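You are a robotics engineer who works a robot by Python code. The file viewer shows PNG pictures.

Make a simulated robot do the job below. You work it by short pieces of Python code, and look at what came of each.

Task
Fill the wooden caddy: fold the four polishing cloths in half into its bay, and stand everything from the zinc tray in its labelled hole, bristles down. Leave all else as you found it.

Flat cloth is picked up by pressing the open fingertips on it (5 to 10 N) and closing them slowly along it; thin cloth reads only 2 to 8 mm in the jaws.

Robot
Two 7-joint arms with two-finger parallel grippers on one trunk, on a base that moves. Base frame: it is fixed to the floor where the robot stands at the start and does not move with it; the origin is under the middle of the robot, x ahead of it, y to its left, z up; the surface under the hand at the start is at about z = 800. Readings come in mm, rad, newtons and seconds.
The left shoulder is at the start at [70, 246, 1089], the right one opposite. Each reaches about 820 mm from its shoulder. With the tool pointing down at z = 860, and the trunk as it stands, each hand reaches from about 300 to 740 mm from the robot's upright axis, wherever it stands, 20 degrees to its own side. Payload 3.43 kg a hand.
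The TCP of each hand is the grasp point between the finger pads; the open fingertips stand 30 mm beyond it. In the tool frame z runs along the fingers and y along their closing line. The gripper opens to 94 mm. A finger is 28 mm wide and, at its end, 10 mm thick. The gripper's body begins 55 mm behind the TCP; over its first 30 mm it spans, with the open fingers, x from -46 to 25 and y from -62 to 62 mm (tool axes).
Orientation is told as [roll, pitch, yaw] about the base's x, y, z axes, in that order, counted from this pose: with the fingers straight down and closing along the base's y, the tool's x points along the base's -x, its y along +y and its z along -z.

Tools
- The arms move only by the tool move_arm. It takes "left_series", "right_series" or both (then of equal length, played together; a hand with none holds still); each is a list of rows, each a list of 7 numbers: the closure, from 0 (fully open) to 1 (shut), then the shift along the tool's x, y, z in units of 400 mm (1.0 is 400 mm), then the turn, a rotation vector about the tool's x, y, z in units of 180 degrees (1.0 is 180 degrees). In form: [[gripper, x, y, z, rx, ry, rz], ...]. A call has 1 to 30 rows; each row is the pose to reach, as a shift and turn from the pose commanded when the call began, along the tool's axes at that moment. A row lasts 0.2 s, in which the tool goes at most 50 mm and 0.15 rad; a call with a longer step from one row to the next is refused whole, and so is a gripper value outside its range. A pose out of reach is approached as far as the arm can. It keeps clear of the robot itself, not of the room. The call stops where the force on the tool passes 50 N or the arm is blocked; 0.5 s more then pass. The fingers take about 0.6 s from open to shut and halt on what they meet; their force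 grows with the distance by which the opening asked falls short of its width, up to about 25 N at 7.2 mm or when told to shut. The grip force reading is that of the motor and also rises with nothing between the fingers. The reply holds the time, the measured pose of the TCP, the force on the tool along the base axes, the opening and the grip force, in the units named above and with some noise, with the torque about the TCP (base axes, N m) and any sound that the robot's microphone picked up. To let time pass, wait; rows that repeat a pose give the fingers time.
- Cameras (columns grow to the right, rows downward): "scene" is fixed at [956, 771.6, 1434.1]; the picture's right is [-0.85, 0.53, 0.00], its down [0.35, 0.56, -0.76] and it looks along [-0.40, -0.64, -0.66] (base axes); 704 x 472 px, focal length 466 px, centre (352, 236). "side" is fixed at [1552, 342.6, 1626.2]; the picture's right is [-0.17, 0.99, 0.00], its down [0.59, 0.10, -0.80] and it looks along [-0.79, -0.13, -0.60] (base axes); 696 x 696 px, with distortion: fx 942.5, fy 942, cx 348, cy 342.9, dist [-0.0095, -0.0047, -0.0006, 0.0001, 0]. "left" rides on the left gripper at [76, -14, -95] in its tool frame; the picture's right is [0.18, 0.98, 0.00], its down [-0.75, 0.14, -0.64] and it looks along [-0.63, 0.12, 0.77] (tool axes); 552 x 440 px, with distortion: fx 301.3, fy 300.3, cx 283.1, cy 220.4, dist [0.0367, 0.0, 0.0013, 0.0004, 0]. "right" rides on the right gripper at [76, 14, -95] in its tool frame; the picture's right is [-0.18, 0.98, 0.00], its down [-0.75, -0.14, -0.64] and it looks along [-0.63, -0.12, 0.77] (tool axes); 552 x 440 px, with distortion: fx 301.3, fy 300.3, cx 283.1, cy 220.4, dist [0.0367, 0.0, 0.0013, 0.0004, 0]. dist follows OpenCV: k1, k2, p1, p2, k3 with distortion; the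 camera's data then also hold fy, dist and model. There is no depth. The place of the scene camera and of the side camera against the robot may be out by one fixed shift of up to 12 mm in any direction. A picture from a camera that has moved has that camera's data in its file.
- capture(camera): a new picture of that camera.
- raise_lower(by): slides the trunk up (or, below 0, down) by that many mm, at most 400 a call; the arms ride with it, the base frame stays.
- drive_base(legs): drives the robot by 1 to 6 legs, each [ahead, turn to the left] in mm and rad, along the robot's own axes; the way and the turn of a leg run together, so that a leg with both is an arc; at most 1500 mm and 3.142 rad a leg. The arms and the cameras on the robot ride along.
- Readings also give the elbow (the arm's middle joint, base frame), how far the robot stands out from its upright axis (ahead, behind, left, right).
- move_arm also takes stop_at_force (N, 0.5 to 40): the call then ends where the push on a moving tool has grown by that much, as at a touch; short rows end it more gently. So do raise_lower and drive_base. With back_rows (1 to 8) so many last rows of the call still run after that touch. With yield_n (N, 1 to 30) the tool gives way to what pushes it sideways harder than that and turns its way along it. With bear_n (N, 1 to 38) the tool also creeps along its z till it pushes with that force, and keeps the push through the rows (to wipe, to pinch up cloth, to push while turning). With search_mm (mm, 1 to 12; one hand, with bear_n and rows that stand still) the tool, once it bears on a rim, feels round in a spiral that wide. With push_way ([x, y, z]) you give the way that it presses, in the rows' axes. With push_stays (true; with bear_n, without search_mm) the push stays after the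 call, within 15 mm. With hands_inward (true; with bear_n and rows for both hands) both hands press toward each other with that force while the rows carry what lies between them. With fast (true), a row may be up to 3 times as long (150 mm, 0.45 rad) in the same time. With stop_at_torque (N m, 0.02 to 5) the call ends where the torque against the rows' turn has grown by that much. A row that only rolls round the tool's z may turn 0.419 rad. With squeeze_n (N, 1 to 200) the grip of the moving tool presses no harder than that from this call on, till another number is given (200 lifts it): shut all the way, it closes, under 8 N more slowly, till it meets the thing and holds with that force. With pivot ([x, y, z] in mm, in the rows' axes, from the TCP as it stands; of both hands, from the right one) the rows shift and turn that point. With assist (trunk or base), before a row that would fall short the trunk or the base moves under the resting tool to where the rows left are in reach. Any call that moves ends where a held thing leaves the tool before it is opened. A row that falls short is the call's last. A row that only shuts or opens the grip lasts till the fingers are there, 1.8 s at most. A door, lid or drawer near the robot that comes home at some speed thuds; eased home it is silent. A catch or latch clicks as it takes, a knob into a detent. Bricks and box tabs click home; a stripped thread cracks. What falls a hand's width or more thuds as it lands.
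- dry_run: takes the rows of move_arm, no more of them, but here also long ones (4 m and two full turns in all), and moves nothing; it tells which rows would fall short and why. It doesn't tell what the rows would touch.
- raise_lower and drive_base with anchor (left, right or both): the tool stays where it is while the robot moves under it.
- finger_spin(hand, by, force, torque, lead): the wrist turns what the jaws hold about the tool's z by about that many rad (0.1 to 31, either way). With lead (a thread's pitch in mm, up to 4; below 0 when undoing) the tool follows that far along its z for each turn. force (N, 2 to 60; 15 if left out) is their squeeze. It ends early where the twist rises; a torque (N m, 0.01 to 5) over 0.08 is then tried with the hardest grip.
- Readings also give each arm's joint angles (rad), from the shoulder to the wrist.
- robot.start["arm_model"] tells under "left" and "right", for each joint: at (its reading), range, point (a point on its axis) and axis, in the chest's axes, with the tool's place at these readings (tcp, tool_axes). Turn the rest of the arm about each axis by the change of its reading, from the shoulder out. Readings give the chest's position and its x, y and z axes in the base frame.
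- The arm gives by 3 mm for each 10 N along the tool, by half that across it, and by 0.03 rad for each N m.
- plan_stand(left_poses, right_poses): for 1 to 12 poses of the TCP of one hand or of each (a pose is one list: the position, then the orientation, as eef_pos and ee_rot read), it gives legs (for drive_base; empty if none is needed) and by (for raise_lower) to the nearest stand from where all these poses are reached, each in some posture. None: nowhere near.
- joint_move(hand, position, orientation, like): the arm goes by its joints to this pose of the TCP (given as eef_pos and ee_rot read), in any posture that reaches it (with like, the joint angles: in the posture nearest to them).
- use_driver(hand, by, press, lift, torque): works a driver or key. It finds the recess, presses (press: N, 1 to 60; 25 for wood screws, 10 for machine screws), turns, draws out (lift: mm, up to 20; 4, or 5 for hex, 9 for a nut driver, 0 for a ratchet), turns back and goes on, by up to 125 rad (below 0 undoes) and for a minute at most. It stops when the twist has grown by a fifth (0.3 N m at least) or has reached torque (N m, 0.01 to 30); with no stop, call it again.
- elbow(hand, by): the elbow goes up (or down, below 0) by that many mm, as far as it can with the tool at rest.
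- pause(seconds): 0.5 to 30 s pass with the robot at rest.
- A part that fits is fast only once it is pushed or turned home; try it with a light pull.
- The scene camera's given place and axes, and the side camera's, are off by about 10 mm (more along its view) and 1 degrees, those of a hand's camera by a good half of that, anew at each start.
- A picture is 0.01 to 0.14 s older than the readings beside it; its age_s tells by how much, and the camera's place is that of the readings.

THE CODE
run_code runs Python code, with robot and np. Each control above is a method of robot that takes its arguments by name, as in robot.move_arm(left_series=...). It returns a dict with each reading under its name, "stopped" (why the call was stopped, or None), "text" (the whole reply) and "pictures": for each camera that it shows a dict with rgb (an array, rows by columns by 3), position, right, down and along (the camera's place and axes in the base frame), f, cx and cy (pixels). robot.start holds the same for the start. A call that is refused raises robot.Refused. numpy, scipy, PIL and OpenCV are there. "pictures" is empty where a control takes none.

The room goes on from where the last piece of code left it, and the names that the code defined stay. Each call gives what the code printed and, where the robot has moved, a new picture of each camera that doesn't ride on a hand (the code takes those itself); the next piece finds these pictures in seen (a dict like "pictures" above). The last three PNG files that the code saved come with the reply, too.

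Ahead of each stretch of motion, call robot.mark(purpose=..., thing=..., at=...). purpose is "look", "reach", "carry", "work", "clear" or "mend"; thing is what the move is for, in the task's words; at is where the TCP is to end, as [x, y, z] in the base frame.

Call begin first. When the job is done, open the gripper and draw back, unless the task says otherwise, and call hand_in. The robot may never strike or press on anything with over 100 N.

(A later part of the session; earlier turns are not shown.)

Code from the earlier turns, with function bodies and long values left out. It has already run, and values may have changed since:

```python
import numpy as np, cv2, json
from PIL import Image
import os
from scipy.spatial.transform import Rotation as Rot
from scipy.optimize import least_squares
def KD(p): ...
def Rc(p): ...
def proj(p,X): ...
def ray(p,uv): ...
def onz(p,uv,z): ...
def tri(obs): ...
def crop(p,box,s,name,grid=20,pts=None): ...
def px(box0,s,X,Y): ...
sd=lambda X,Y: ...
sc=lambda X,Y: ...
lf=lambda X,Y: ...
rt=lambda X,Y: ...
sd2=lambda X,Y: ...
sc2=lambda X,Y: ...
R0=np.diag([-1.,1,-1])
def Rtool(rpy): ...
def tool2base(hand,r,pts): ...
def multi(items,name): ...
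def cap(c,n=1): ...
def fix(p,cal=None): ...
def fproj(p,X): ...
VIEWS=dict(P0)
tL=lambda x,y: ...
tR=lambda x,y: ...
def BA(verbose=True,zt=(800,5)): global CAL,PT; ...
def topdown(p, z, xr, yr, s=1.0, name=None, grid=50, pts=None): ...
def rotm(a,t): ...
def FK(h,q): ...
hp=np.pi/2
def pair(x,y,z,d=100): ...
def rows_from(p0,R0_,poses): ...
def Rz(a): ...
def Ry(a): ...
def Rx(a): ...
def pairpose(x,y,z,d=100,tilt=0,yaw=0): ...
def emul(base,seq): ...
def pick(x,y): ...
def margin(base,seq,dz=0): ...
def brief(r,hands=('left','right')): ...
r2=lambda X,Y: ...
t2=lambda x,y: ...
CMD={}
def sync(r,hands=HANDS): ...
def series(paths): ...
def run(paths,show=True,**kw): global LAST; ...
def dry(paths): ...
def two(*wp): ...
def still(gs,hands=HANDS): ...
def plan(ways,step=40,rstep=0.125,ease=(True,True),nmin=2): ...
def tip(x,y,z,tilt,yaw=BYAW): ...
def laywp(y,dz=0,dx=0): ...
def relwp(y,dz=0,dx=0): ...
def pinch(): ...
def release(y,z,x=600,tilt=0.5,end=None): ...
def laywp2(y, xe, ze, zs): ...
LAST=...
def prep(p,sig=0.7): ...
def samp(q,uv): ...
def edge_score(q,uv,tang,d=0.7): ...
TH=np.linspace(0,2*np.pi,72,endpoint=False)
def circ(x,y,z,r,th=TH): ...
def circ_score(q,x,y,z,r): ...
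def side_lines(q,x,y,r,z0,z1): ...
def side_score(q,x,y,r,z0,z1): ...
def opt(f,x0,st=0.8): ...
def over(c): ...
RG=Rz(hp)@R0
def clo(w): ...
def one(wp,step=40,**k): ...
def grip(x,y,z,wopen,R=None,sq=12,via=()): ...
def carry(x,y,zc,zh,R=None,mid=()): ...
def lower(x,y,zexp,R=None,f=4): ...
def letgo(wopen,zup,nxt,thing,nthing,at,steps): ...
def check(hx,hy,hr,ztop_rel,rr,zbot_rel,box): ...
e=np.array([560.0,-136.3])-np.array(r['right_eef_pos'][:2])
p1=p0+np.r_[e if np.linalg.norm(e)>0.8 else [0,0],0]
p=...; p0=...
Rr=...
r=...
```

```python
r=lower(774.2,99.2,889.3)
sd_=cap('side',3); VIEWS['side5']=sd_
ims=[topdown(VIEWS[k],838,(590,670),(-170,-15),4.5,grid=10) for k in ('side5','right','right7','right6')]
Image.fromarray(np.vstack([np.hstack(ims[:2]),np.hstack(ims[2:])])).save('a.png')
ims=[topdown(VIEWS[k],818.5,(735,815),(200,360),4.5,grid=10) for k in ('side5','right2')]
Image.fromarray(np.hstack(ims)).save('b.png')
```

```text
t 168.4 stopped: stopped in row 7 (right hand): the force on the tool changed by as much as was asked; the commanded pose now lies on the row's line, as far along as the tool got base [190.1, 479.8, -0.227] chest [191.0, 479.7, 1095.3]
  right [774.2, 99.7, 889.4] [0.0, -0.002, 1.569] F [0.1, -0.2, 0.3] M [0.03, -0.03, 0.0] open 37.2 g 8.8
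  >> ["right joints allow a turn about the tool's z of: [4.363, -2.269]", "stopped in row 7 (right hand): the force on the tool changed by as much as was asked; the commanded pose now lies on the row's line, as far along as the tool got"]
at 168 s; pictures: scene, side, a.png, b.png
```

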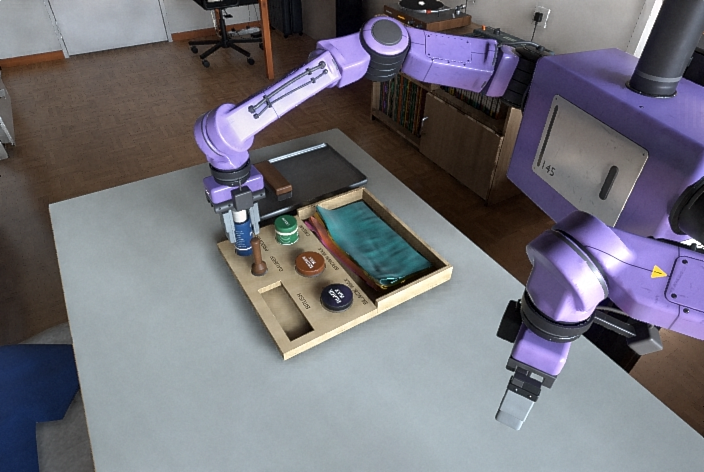

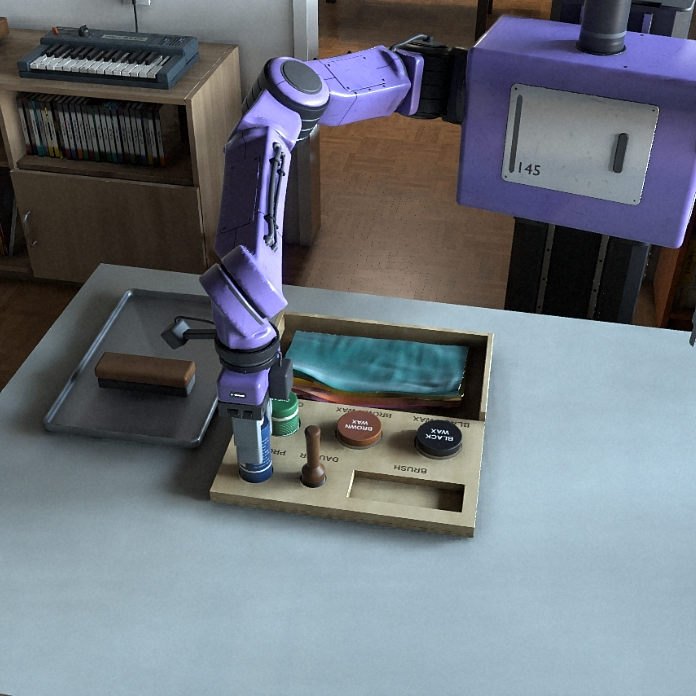

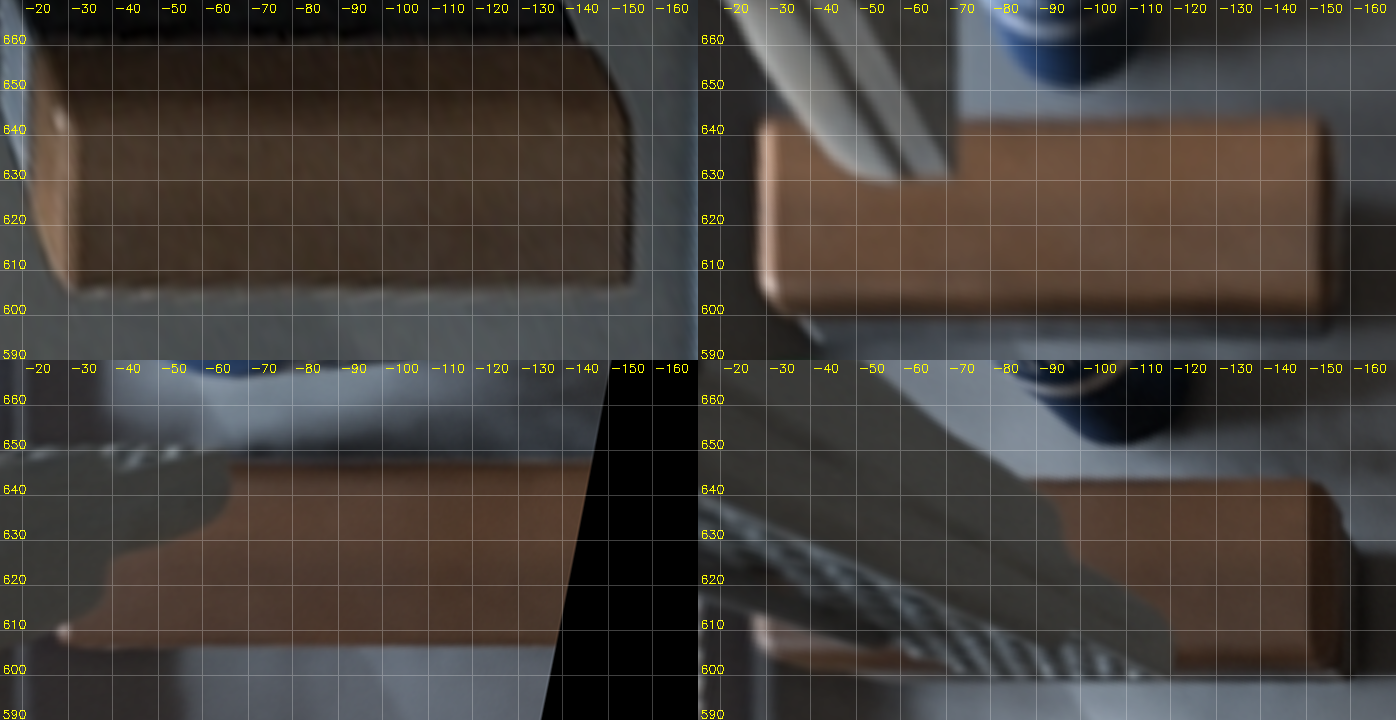

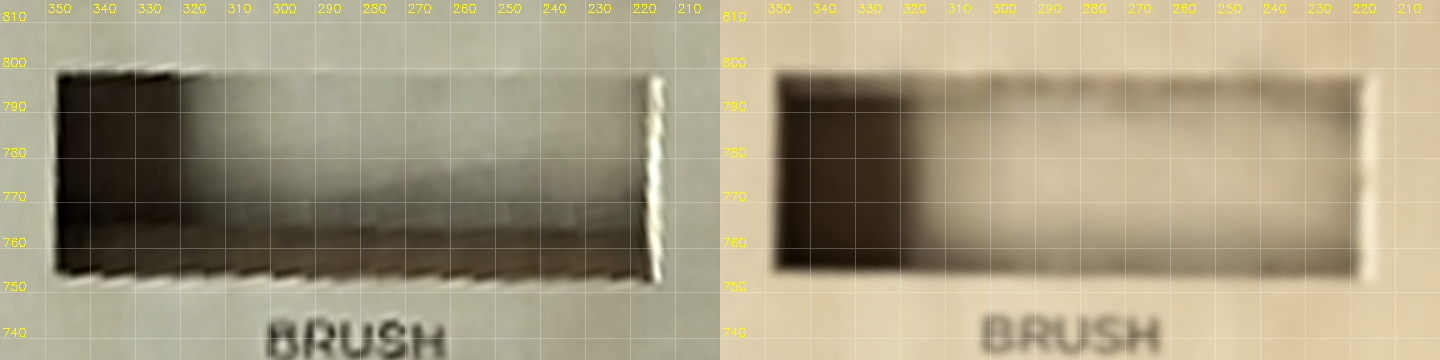

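```python
RB=Rz(hp+0.006)@R0; RS=Rz(hp-0.009)@R0
r=letgo(54,958,[(clo(56),[757,66,972],RG),(clo(58),[640,-72,915],RB),(clo(58),[625.2,-92.2,884],RB)],'proofer bottle','brush',[625,-92,853],[30,42,24])
Rr=cap('right',3); VIEWS['right8']=Rr
a=topdown(Rr,837,(585,665),(-175,-10),5,grid=10,pts=[r['right_eef_pos']])
sd_=cap('side',2); crop(sd_,(215,375,345,500),3.2,'b.png',grid=10); b=np.array(Image.open('b.png')); os.remove('b.png')
H=max(len(a),len(b)); Image.fromarray(np.hstack([np.pad(i,((0,H-len(i)),(0,4),(0,0))) for i in (a,b)])).save('a.png')
```

```text
t 172.1 stopped: None base [190.1, 479.8, -0.227] chest [191.1, 479.6, 1095.3]
  right [625.9, -92.8, 884.9] [0.002, 0.002, 1.576] F [0.3, -0.4, 0.0] M [0.05, 0.06, 0.0] open 57.4 g 0.1
  >> ["right joints allow a turn about the tool's z of: [5.061, -1.92]"]
at 172 s; pictures: scene, side, a.png
```

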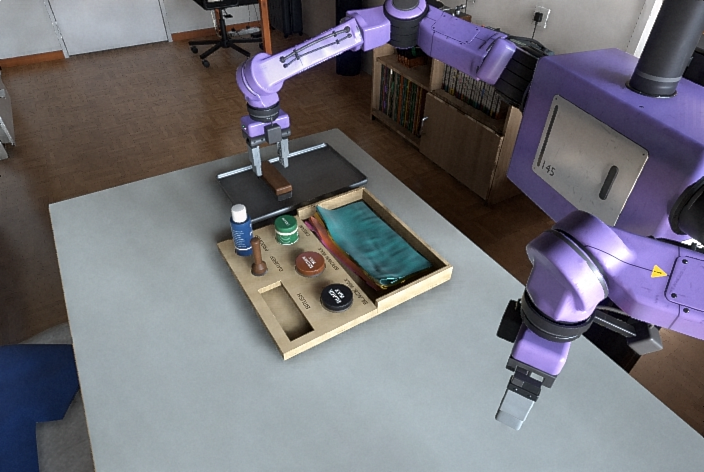

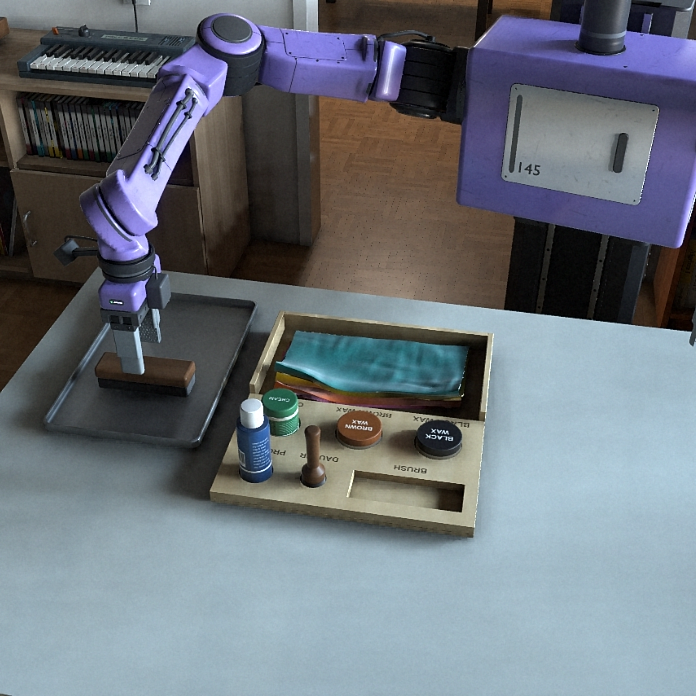

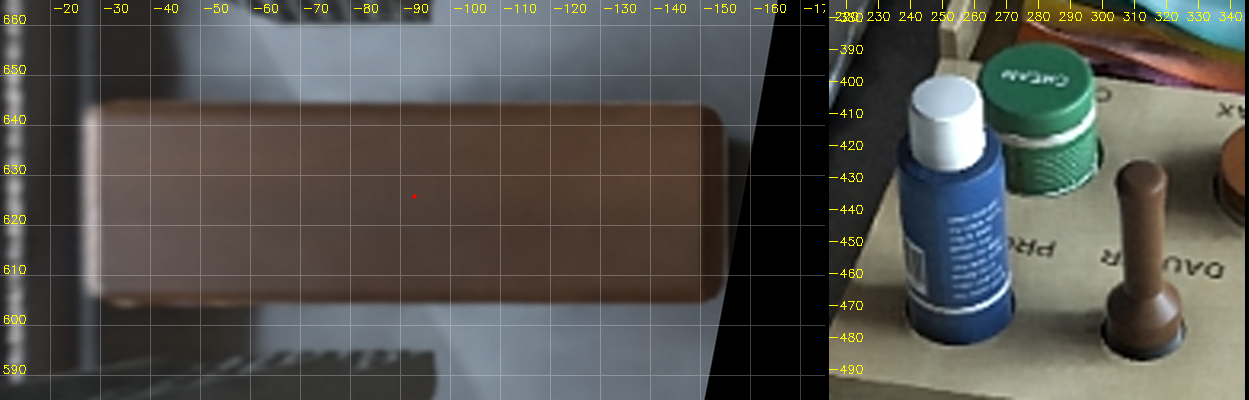

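```python
sync(LAST,['right']); RB=Rz(hp+0.001)@R0
r=grip(624.8,-92.0,853,57.4,R=RB,sq=15)
sync(r,['right'])
if 35<r['right_opening']<44:
    robot.mark(purpose='carry',thing='brush',at=[776,281,857])
    g,p0,_=CMD['right']
    wp=[(1,[p0[0],p0[1],890],RB),(1,[628,-70,926],RB),(1,[665,70,932],RB),(1,[705,245,922],RS),(1,[760,280,902],RS),(1,[776,281.3,880],RS)]
    p=one(wp,step=[26,32,42,42,32,20]); t=dry(p); print(t)
    if t.startswith('every'):
        r=run(p)
        tp=np.array(r['right_eef_pos']); Rr=cap('right',3); sd_=cap('side',2)
        slot=np.array([PT[k] for k in ('s00','s01','s11','s10')])
        bb=np.array([[tp[0]+sx*18,tp[1]+sy*62,tp[2]-50] for sx in(-1,1) for sy in(-1,1)])
        bt=np.array([[tp[0]+sx*20,tp[1]+sy*64,tp[2]-17] for sx in(-1,1) for sy in(-1,1)])
        crop(Rr,(160,0,420,260),3,'a.png',pts=proj(fix(Rr),np.vstack([slot,bb,bt])))
        crop(sd_,(330,420,485,530),7,'b.png',grid=10,pts=proj(fix(sd_),np.vstack([slot,bb,bt])))
```

```text
t 174.7 stopped: None base [190.1, 479.8, -0.227] chest [191.0, 479.6, 1095.3]
  right [624.9, -92.5, 852.5] [0.004, 0.003, 1.576] F [0.0, -0.1, 0.3] M [0.08, 0.01, 0.03] open 41.5 g 14.8
  >> ["right joints allow a turn about the tool's z of: [5.236, -1.92]"]
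every row is in reach
t 176.8 stopped: stopped in row 7 (right hand): the held thing left the tool; the commanded pose is now the measured one base [190.1, 479.8, -0.227] chest [190.8, 479.1, 1094.7]
  right [660.2, 56.1, 932.3] [-0.003, -0.002, 1.574] F [0.3, -0.5, -0.6] M [0.07, 0.04, 0.01] open 13.0 g 0.0
  >> ["right joints allow a turn about the tool's z of: [4.887, -2.443]", 'stopped in row 7 (right hand): the held thing left the tool; the commanded pose is now the measured one']
at 177 s; pictures: scene, side, a.png, b.png
```

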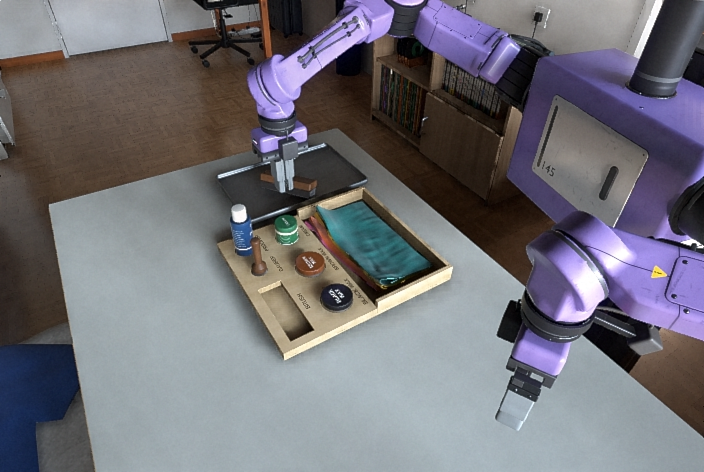

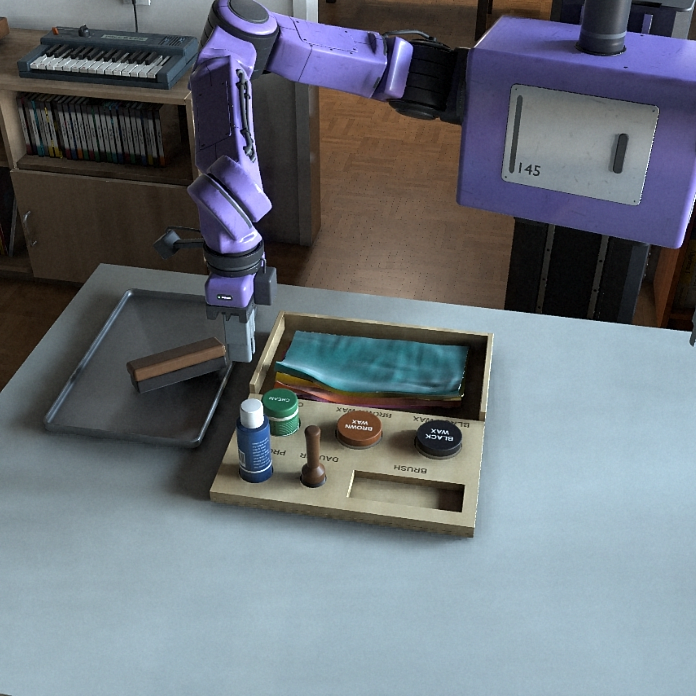

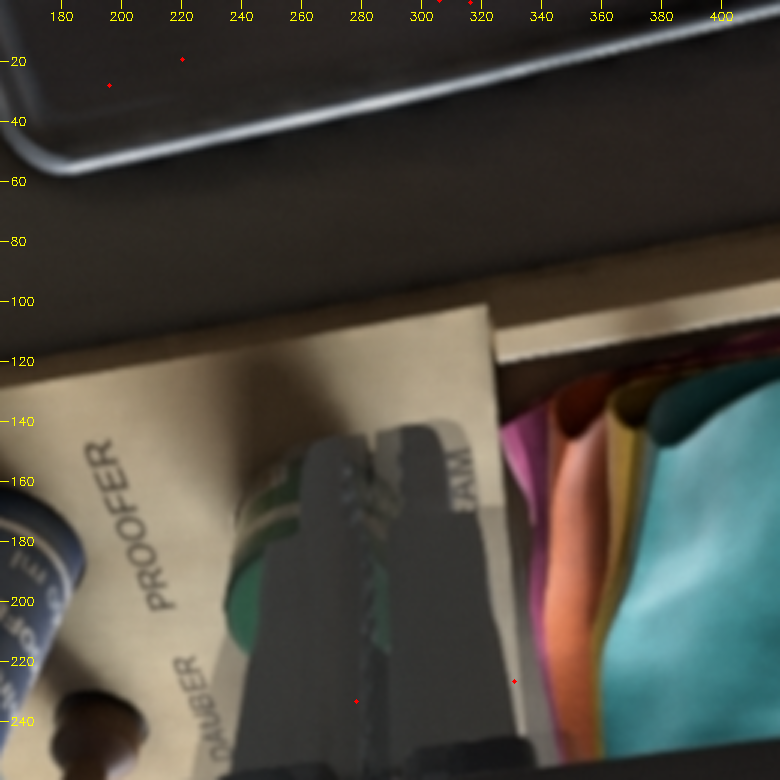

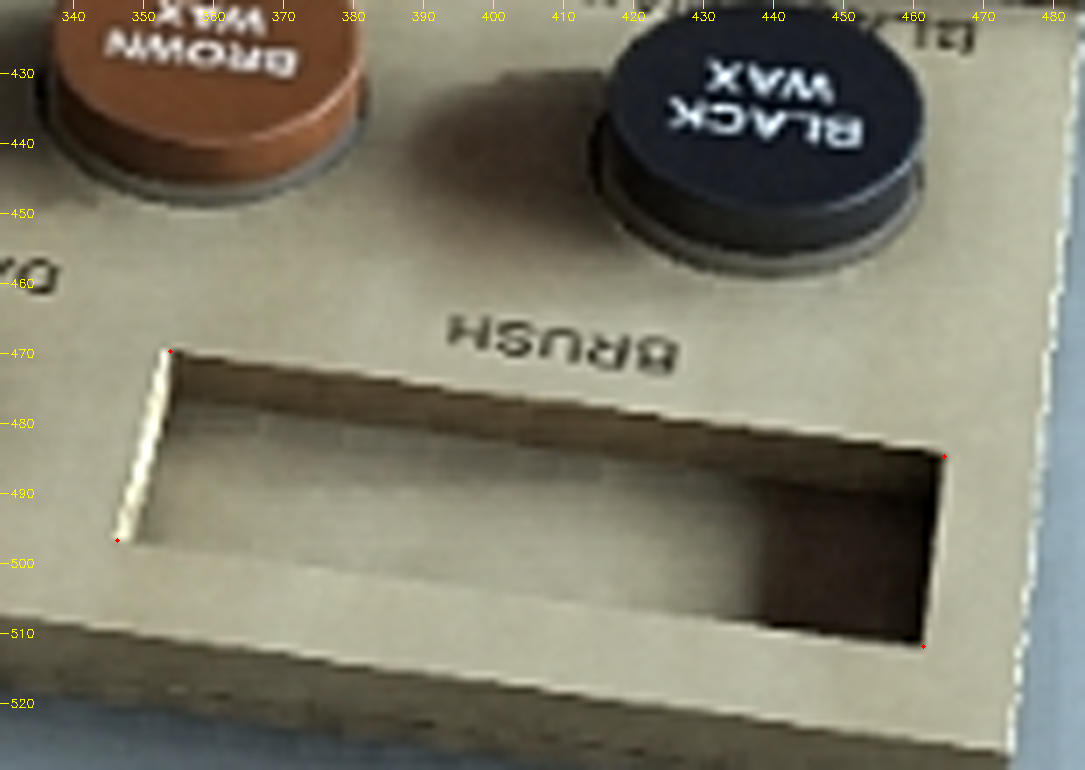

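```python
print(LAST['text'])
sd_=cap('side',3); sc_=cap('scene',3); Rr=cap('right',3)
multi([(sd_,(110,315,250,415),7,None),(sc_,(250,150,335,215),7,None)],'a.png')
Image.fromarray(Rr['rgb']).save('b.png')
crop(VIEWS['side5'],(85,340,205,405),10,'c.png',grid=10)
```

```text
time: 176.8
left_eef_pos: [619.1, 638.6, 961.0]
left_ee_rot: [0.002, 0.0, -1.098]
left_wrist_force: [0.0, 0.4, 0.4]
left_moment: [-0.07, -0.01, 0.02]
left_opening: 92.7
left_grasp_force: 0.1
left_joint angles: [2.489, 1.185, 0.787, 2.285, -0.744, -1.738, 0.616]
left_elbow: [466.0, 936.0, 1184.0]
right_eef_pos: [660.2, 56.1, 932.3]
right_ee_rot: [-0.003, -0.002, 1.574]
right_wrist_force: [0.3, -0.5, -0.6]
right_moment: [0.07, 0.04, 0.01]
right_opening: 13.0
right_grasp_force: 0.0
right_joint angles: [2.122, 0.859, 0.89, 1.559, -0.733, -1.6, -0.791]
right_elbow: [338.0, -17.0, 1187.0]
right joints allow a turn about the tool's z of: [4.887, -2.443]
trunk travel left (down, up): [-675.0, 165.0]
robot x, y, heading: [190.1, 479.8, -0.227]
stands out: [610.0, 270.0, 580.0, 530.0]
chest position: [190.8, 479.1, 1094.7]
chest axes: [[0.9741, -0.2261, 0.0], [0.2261, 0.9741, 0.0006], [-0.0002, -0.0005, 1.0]]
stopped in row 7 (right hand): the held thing left the tool; the commanded pose is now the measured one
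at 177 s; pictures: a.png, b.png, c.png
```

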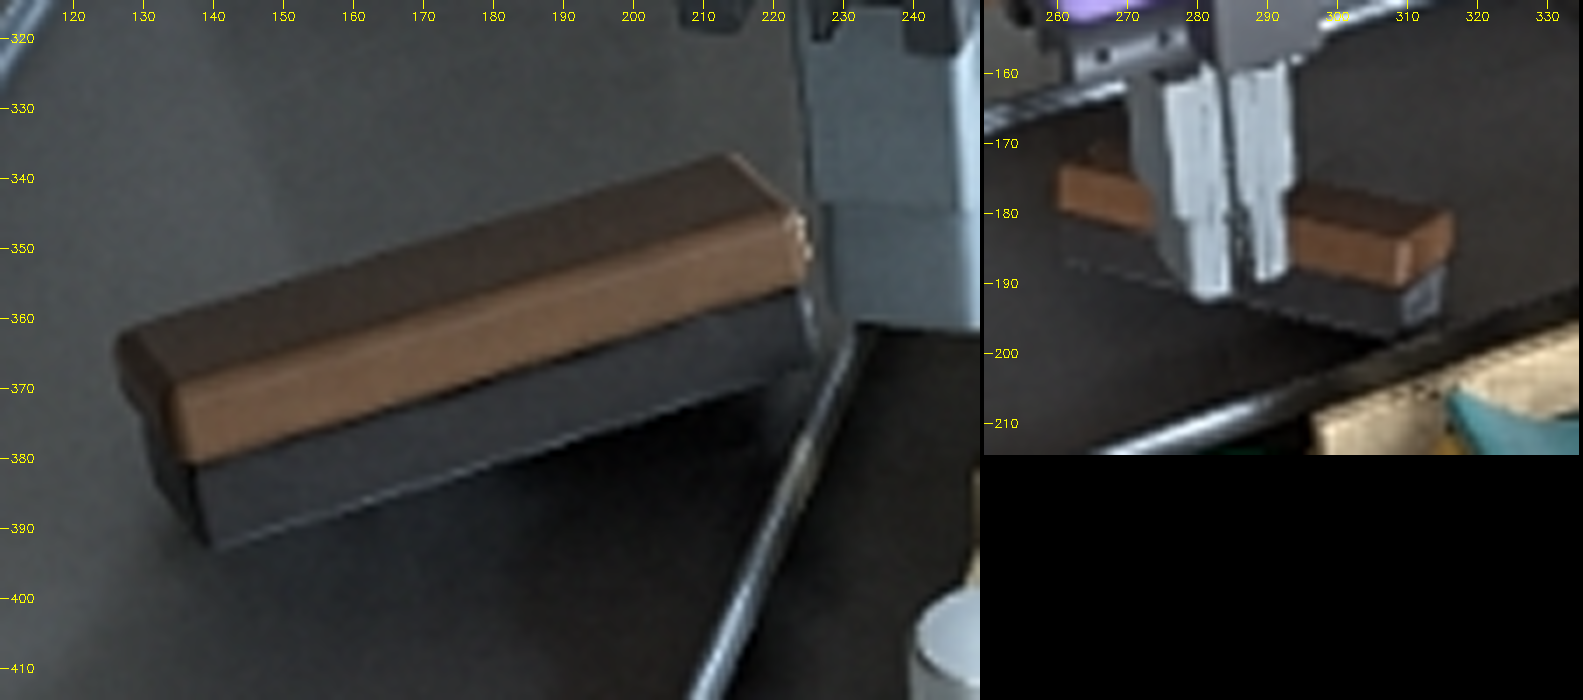

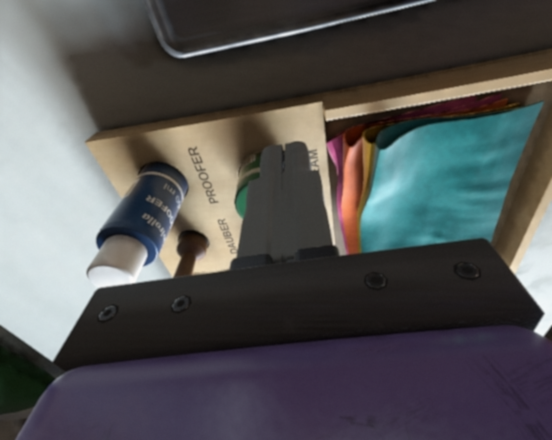

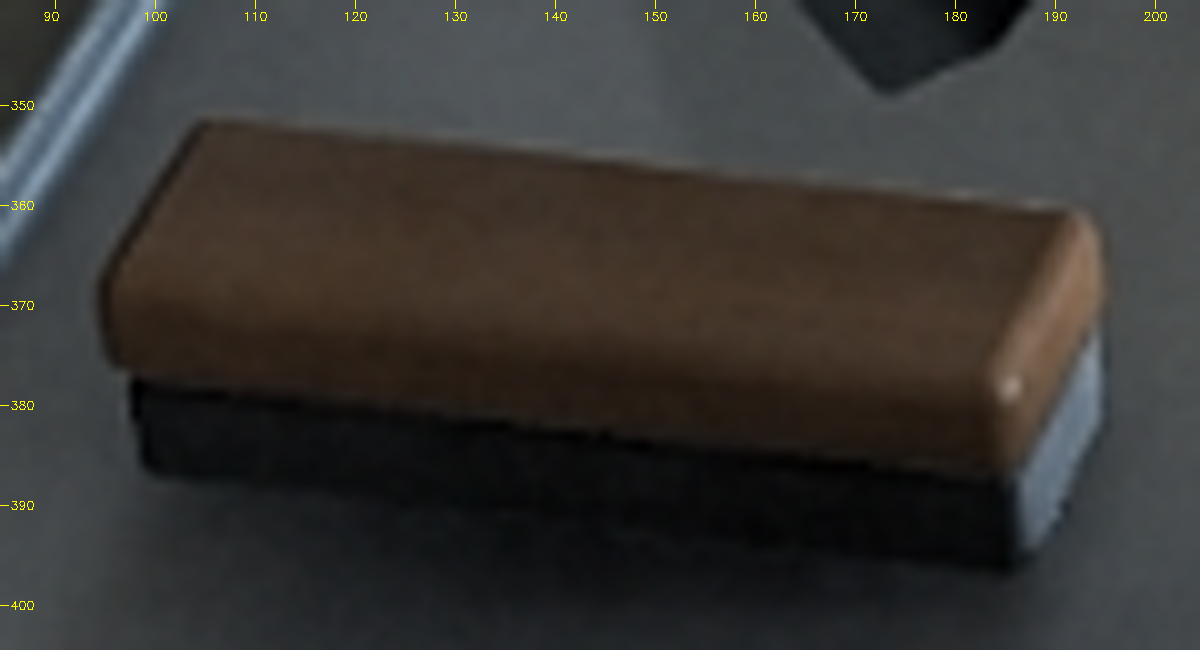

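```python
fs=fix(sd_); fc=fix(sc_)
a_=lambda X,Y:px((110,315),7,X,Y); b_=lambda X,Y:px((250,150),7,X-984,Y); c_=lambda X,Y:px((85,340),10,X,Y)
obs=[(fs,'t',1,-1,a_(172,388)),(fs,'t',1,1,a_(797,213)),(fs,'t',-1,1,a_(730,152)),(fs,'t',-1,-1,a_(117,335)),(fs,'m',1,-1,a_(182,465)),(fs,'m',1,1,a_(803,280)),(fs,'b',1,-1,a_(216,549)),(fs,'b',1,1,a_(812,360)),
(fc,'t',1,-1,b_(1059,168)),(fc,'t',1,1,b_(1405,240)),(fc,'t',-1,1,b_(1452,210)),(fc,'m',1,-1,b_(1059,208)),(fc,'m',1,1,b_(1405,288)),(fc,'b',1,-1,b_(1062,260)),(fc,'b',1,1,b_(1403,335))]
f5=fix(VIEWS['side5'])
obs0=[('t',1,-1,c_(103,287)),('t',1,1,c_(1008,385)),('t',-1,1,c_(1085,208)),('t',-1,-1,c_(200,120)),('m',1,-1,c_(108,365)),('m',1,1,c_(1012,477)),('b',1,-1,c_(145,470)),('b',1,1,c_(1022,572))]
def bp(kind,sx,sy,d):
    return np.array({'t':[sx*19.3,sy*63.3,d[0]],'m':[sx*19.5,sy*63.5,d[1]],'b':[sx*d[2],sy*d[3],0]}[kind])
def res(v):
    R=Rot.from_euler('ZXY',v[3:6]).as_matrix(); r=[]
    for f,k,sx,sy,uv in obs: r+=list(fproj(f,v[:3]+R@bp(k,sx,sy,v[6:10]))[0]-uv)
    for k,sx,sy,uv in obs0: r+=list(fproj(f5,np.array([624.8,-92,v[10]])+bp(k,sx,sy,v[6:10]))[0]-uv)
    return np.array(r)
s=least_squares(res,[600,-45,810,0.4,0,0,35,18,18,62,803]); v=s.x
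print(np.round(v[:3],1),'yaw,pitch,roll',np.round(np.degrees(v[3:6]),1),np.round(v[6:],1),'rms',np.sqrt(np.mean(s.fun**2)))
Rb=Rot.from_euler('ZXY',v[3:6]).as_matrix(); Pb=v[:3].copy(); DIM=v[6:10].copy()
for sx in(1,-1):
    for sy in(1,-1): print(sx,sy,np.round(Pb+Rb@bp('b',sx,sy,DIM),1),np.round(Pb+Rb@bp('t',sx,sy,DIM),1))
allp=np.array([Pb+Rb@bp(k,sx,sy,DIM) for k in 'tmb' for sx in(1,-1) for sy in(1,-1)])
sd2=cap('side',2); sc2=cap('scene',2)
multi([(sd2,(110,315,250,415),7,fproj(fs,allp)),(sc2,(250,150,335,215),7,fproj(fc,allp))],'a.png')
topdown(sd2,812,(400,740),(-210,70),2.5,'b.png',grid=25,pts=allp[8:])
```

```text
[604.8 -52.4 809.7] yaw,pitch,roll [ 38.4  -0.6 -16.1] [ 32.8  18.3  18.1  61.6 805.6] rms 0.44536098385375217
1 1 [580.2   6.8 814. ] [572.6   3.5 845.8]
1 -1 [656.6 -89.8 815.4] [651.2 -95.8 847.2]
-1 1 [552.9 -14.9 804. ] [543.6 -19.7 835.1]
-1 -1 [ 629.4 -111.5  805.3] [ 622.2 -118.9  836.5]
at 177 s; pictures: a.png, b.png
```

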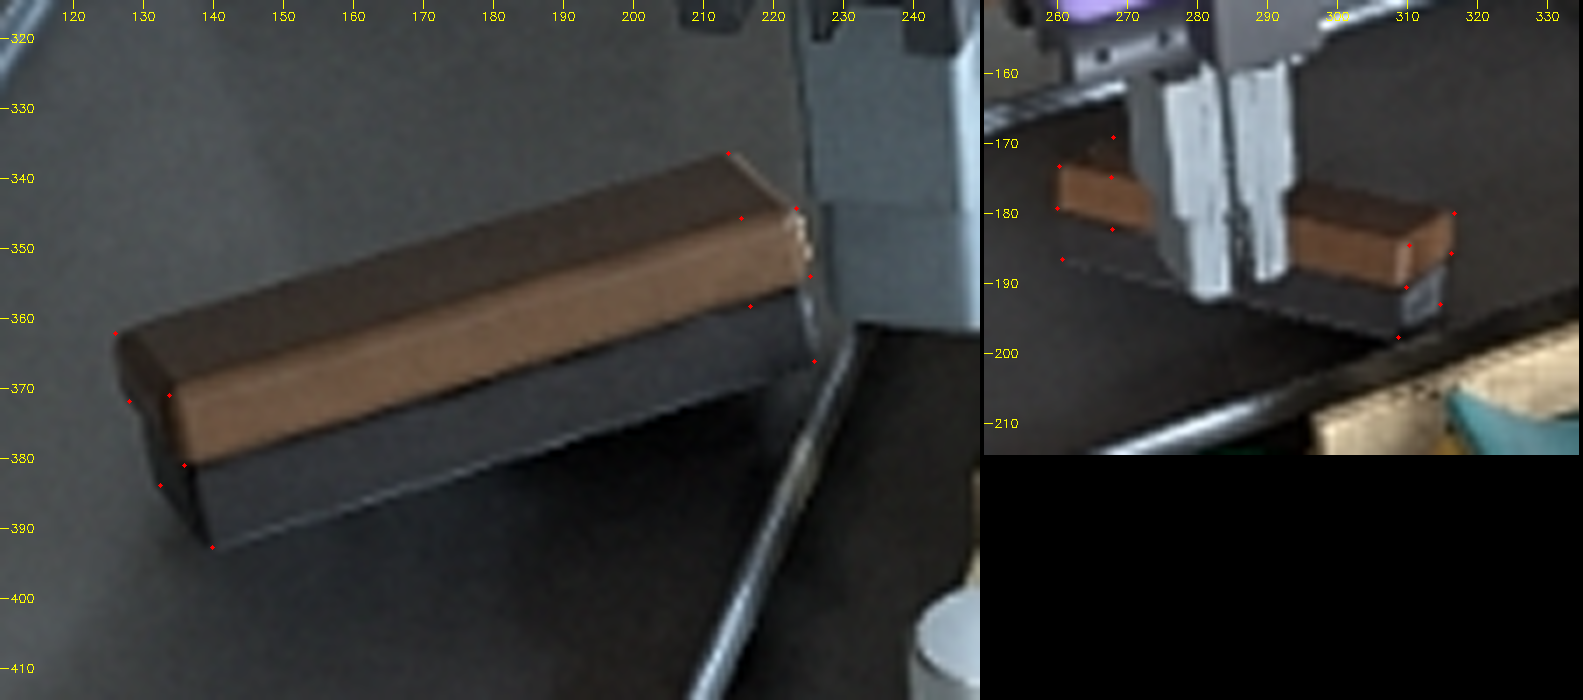

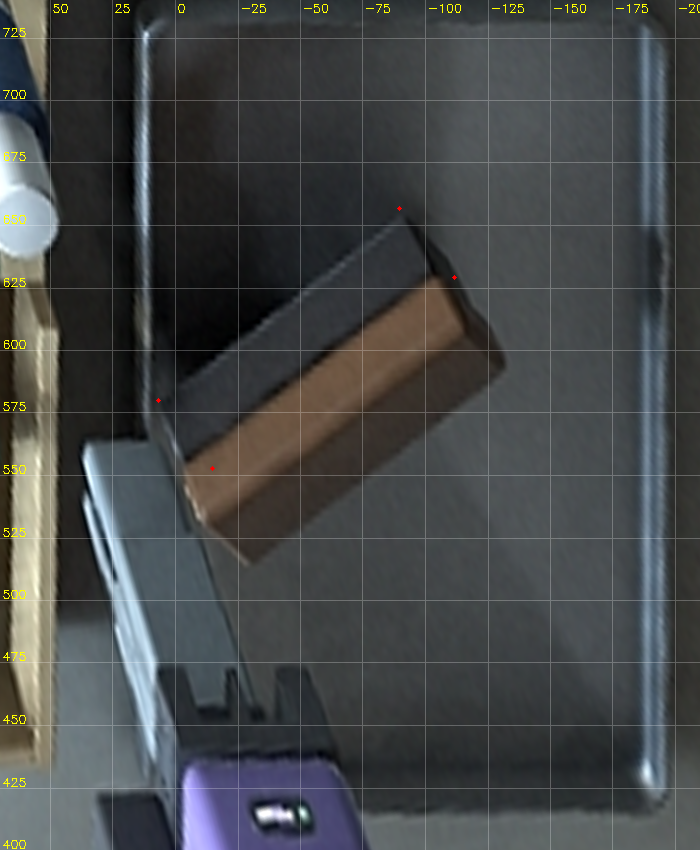

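```python
sync(LAST,['right'])
RT=Rb@RG; up=Rb[:,2]; Pg=Pb+up*44.0
robot.mark(purpose='mend',thing='brush',at=[float(a) for a in Pg])
p=one([(clo(62),Pg+up*62+[6,8,0],RT),(clo(62),Pg+up*30,RT)],step=[36,18]); t=dry(p); print(t)
if t.startswith('every'):
    r=run(p)
    Rr=cap('right',3)
    crop(Rr,(130,0,450,270),3.5,'a.png',pts=proj(fix(Rr),allp[:8]))
```

```text
every row is in reach
t 179.7 stopped: None base [190.1, 479.8, -0.227] chest [191.0, 479.6, 1094.7]
  right [588.5, -64.0, 880.9] [-0.281, 0.014, 2.243] F [0.8, -0.4, -0.4] M [0.05, 0.11, 0.04] open 61.1 g 0.1
  >> ["right joints allow a turn about the tool's z of: [6.283, -1.047]"]
at 180 s; pictures: scene, side, a.png
```

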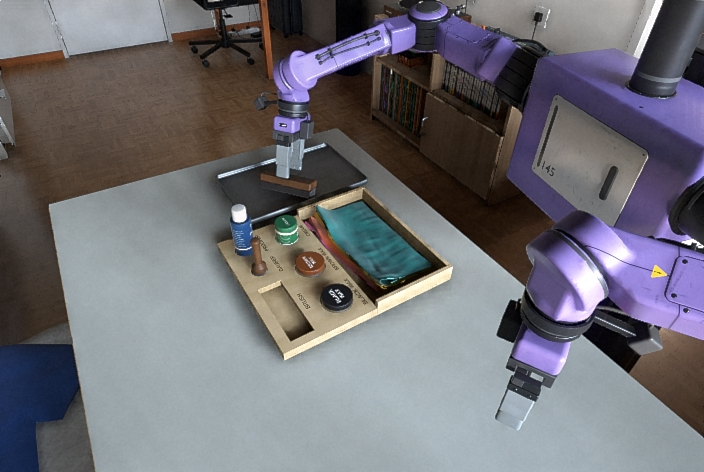

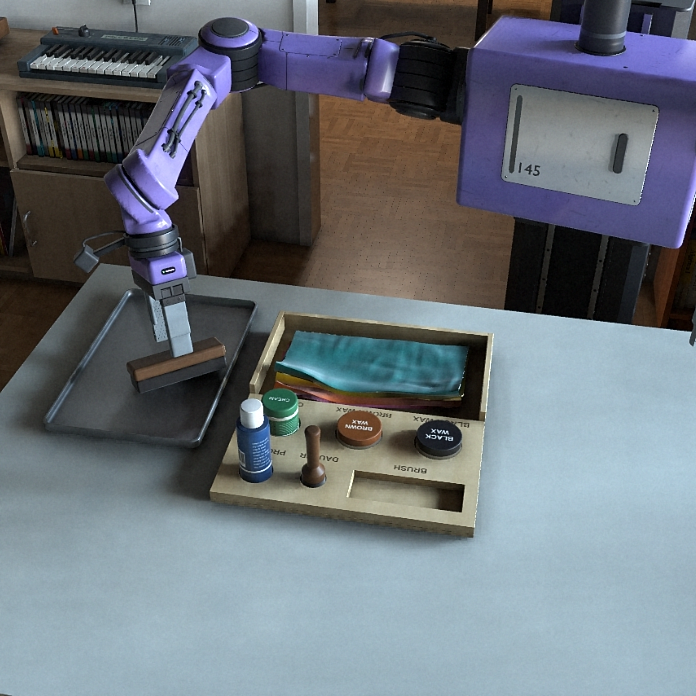

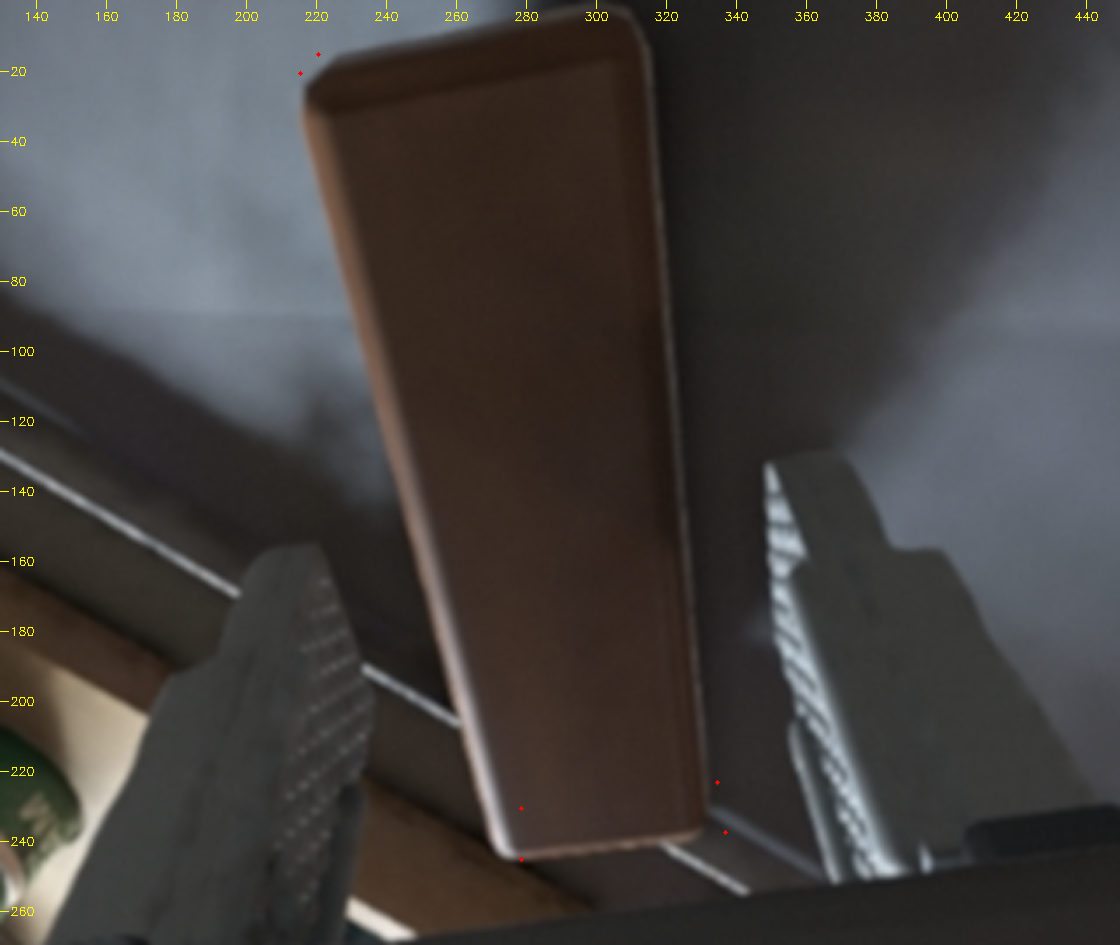

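```python
def inframe(p,P,R):
    q=fix(p); q2=dict(q); q2['position']=(q['position']-P)@R
    for k in ('right','down','along'): q2[k]=q[k]@R
    return q2
qb=inframe(Rr,Pb,Rb)
for z in (30,33):
    print(z,[np.round(onz(qb,np.array(uv),z)[:2],1).tolist() for uv in [(217,32),(243,140),(270,240),(315.5,20),(324,130),(331.5,232),(265,21),(300,242)]])
a=inframe(VIEWS['right8'],np.array([624.8,-92,805.6]),np.eye(3)); print(a['position'],qb['position'])
crop(VIEWS['right8'],(130,0,450,270),3.5,'a.png')
```

```text
30 [[20.5, -59.1], [22.9, -11.8], [24.4, 60.6], [-19.6, -55.8], [-18.6, -9.5], [-16.5, 60.7], [0.3, -59.2], [5.0, 66.0]]
33 [[19.8, -59.5], [22.2, -13.1], [23.7, 57.8], [-19.4, -56.2], [-18.4, -10.9], [-16.4, 57.9], [0.1, -59.5], [4.7, 63.1]]
[-11.02726937 -75.37706448 181.16443115] [-11.00982019 -74.99358517 175.40592326]
at 180 s; pictures: a.png
```

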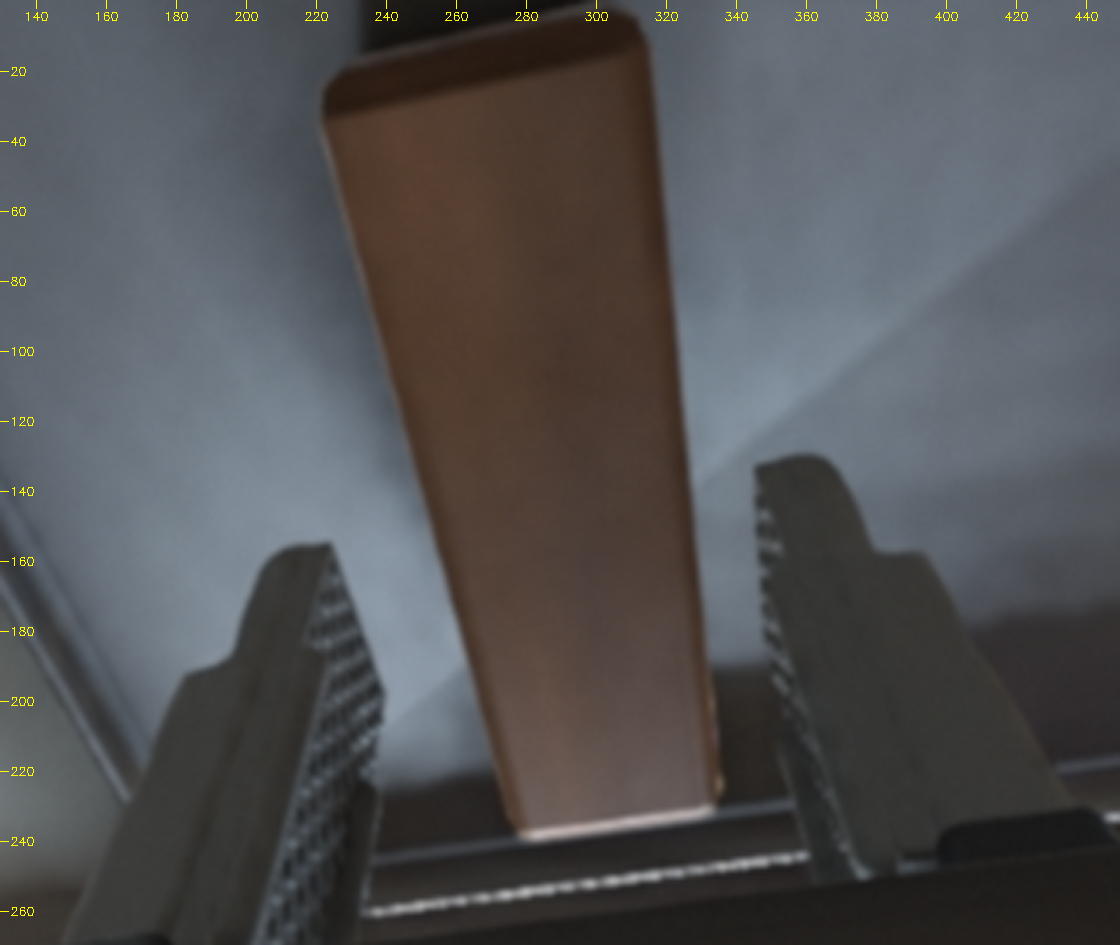

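```python
Pb2=Pb+Rb@np.array([2.1,-2,0]); Rb2=Rb@Rz(-0.03); RT=Rb2@RG; up=Rb2[:,2]; Pg=Pb2+up*44.0
sync(LAST,['right'])
r=grip(*Pg,61.1,R=RT,sq=200)
sync(r,['right'])
if 36<r['right_opening']<44:
    g,p0,R1=CMD['right']
    robot.mark(purpose='mend',thing='brush',at=[float(p0[0]+12),float(p0[1]),890.0])
    p=one([(1,p0+[0,0,16],R1),(1,p0+[12,0,38],Rz(hp+0.3)@R0)],step=[10,10]); t=dry(p); print(t)
    r=run(p)
    Rr=cap('right',2); sd_=cap('side',2)
    multi([(Rr,(130,0,450,290),2.5,None),(sd_,(100,270,260,410),5,None)],'a.png')
```

```text
t 181.9 stopped: None base [190.1, 479.8, -0.227] chest [191.1, 479.5, 1094.7]
  right [598.1, -59.8, 852.3] [-0.284, -0.002, 2.213] F [0.5, -0.8, 0.1] M [0.15, 0.16, 0.08] open 41.2 g 25.1
  >> ["right joints allow a turn about the tool's z of: [6.109, -1.047]"]
every row is in reach
t 184.1 stopped: None base [190.1, 479.8, -0.227] chest [191.2, 479.5, 1094.1]
  right [610.2, -59.5, 890.5] [0.007, 0.005, 1.867] F [-0.1, -0.4, -1.4] M [0.06, -0.05, -0.01] open 41.2 g 25.0
  >> ["right joints allow a turn about the tool's z of: [5.585, -1.745]"]
at 184 s; pictures: scene, side, a.png
```

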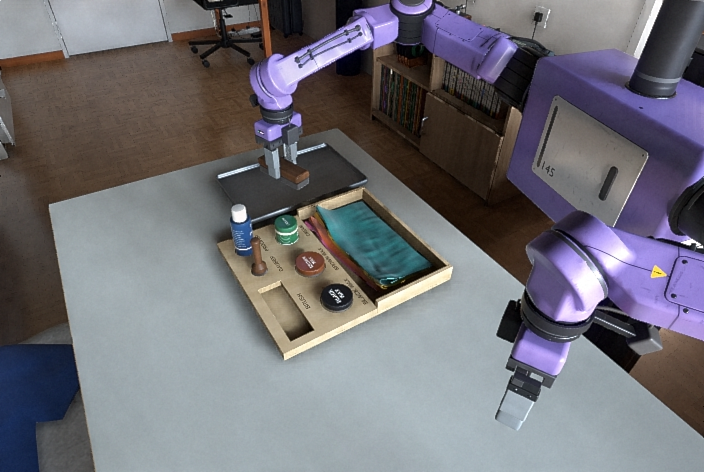

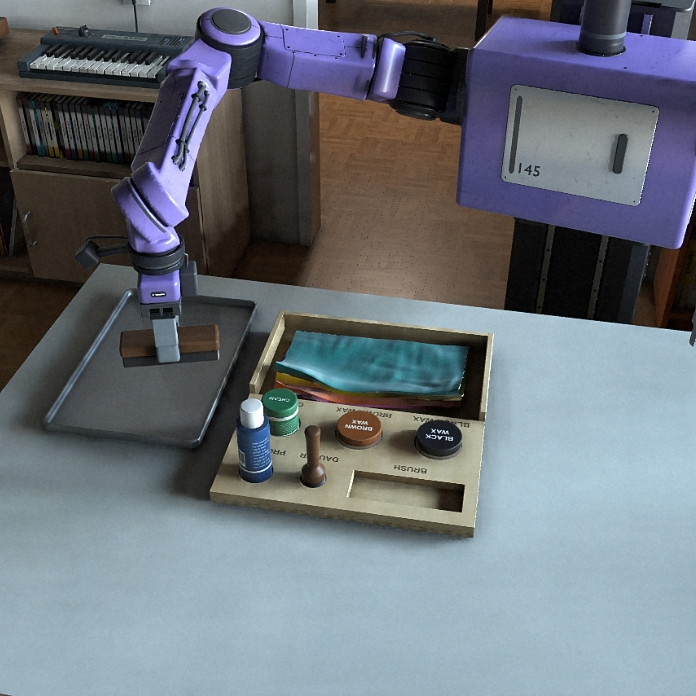

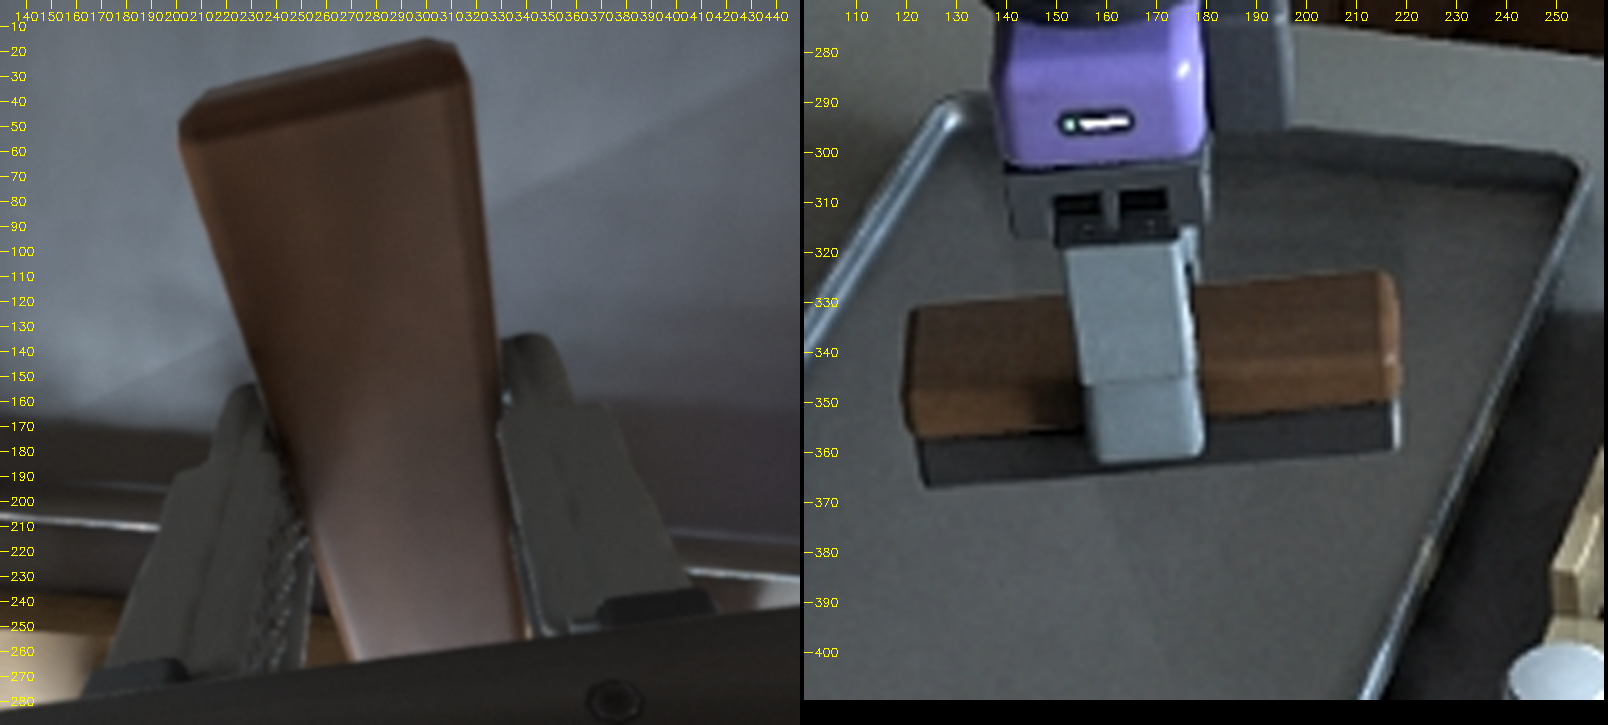

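```python
Rprev=Rr
sync(LAST,['right'])
robot.mark(purpose='carry',thing='brush',at=[776,281,851])
wp=[(1,[618,-42,918],Rz(hp+0.15)@R0),(1,[660,70,924],RS),(1,[705,245,916],RS),(1,[760,280,896],RS),(1,[776,281.3,872],RS)]
p=one(wp,step=[16,28,30,24,16]); t=dry(p); print(len(p['right']),t)
if t.startswith('every'):
    r=run(p)
    tp=np.array(r['right_eef_pos']); Rr=cap('right',3); sd_=cap('side',2)
    print('image change on brush',np.abs(Rr['rgb'].astype(int)-Rprev['rgb'])[60:250,250:300].mean())
    slot=np.array([PT[k] for k in ('s00','s01','s11','s10')])
    bb=np.array([[tp[0]+sx*18.5,tp[1]+sy*62,tp[2]-44] for sx in(-1,1) for sy in(-1,1)])
    bt=np.array([[tp[0]+sx*20.5,tp[1]+sy*64,tp[2]-15] for sx in(-1,1) for sy in(-1,1)])
    crop(Rr,(160,0,420,260),3,'a.png',pts=proj(fix(Rr),np.vstack([slot,bb,bt])))
    crop(sd_,(330,420,485,530),7,'b.png',grid=10,pts=proj(fix(sd_),np.vstack([slot,bb,bt])))
```

```text
20 every row is in reach
t 188.7 stopped: None base [190.1, 479.8, -0.227] chest [191.2, 479.7, 1094.6]
  right [776.0, 281.6, 873.7] [-0.003, -0.002, 1.567] F [-0.3, -1.0, -1.2] M [0.12, -0.03, 0.0] open 41.2 g 25.3
  >> ["right joints allow a turn about the tool's z of: [4.189, -2.618]"]
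image change on brush 23.830666666666666
at 189 s; pictures: scene, side, a.png, b.png
```

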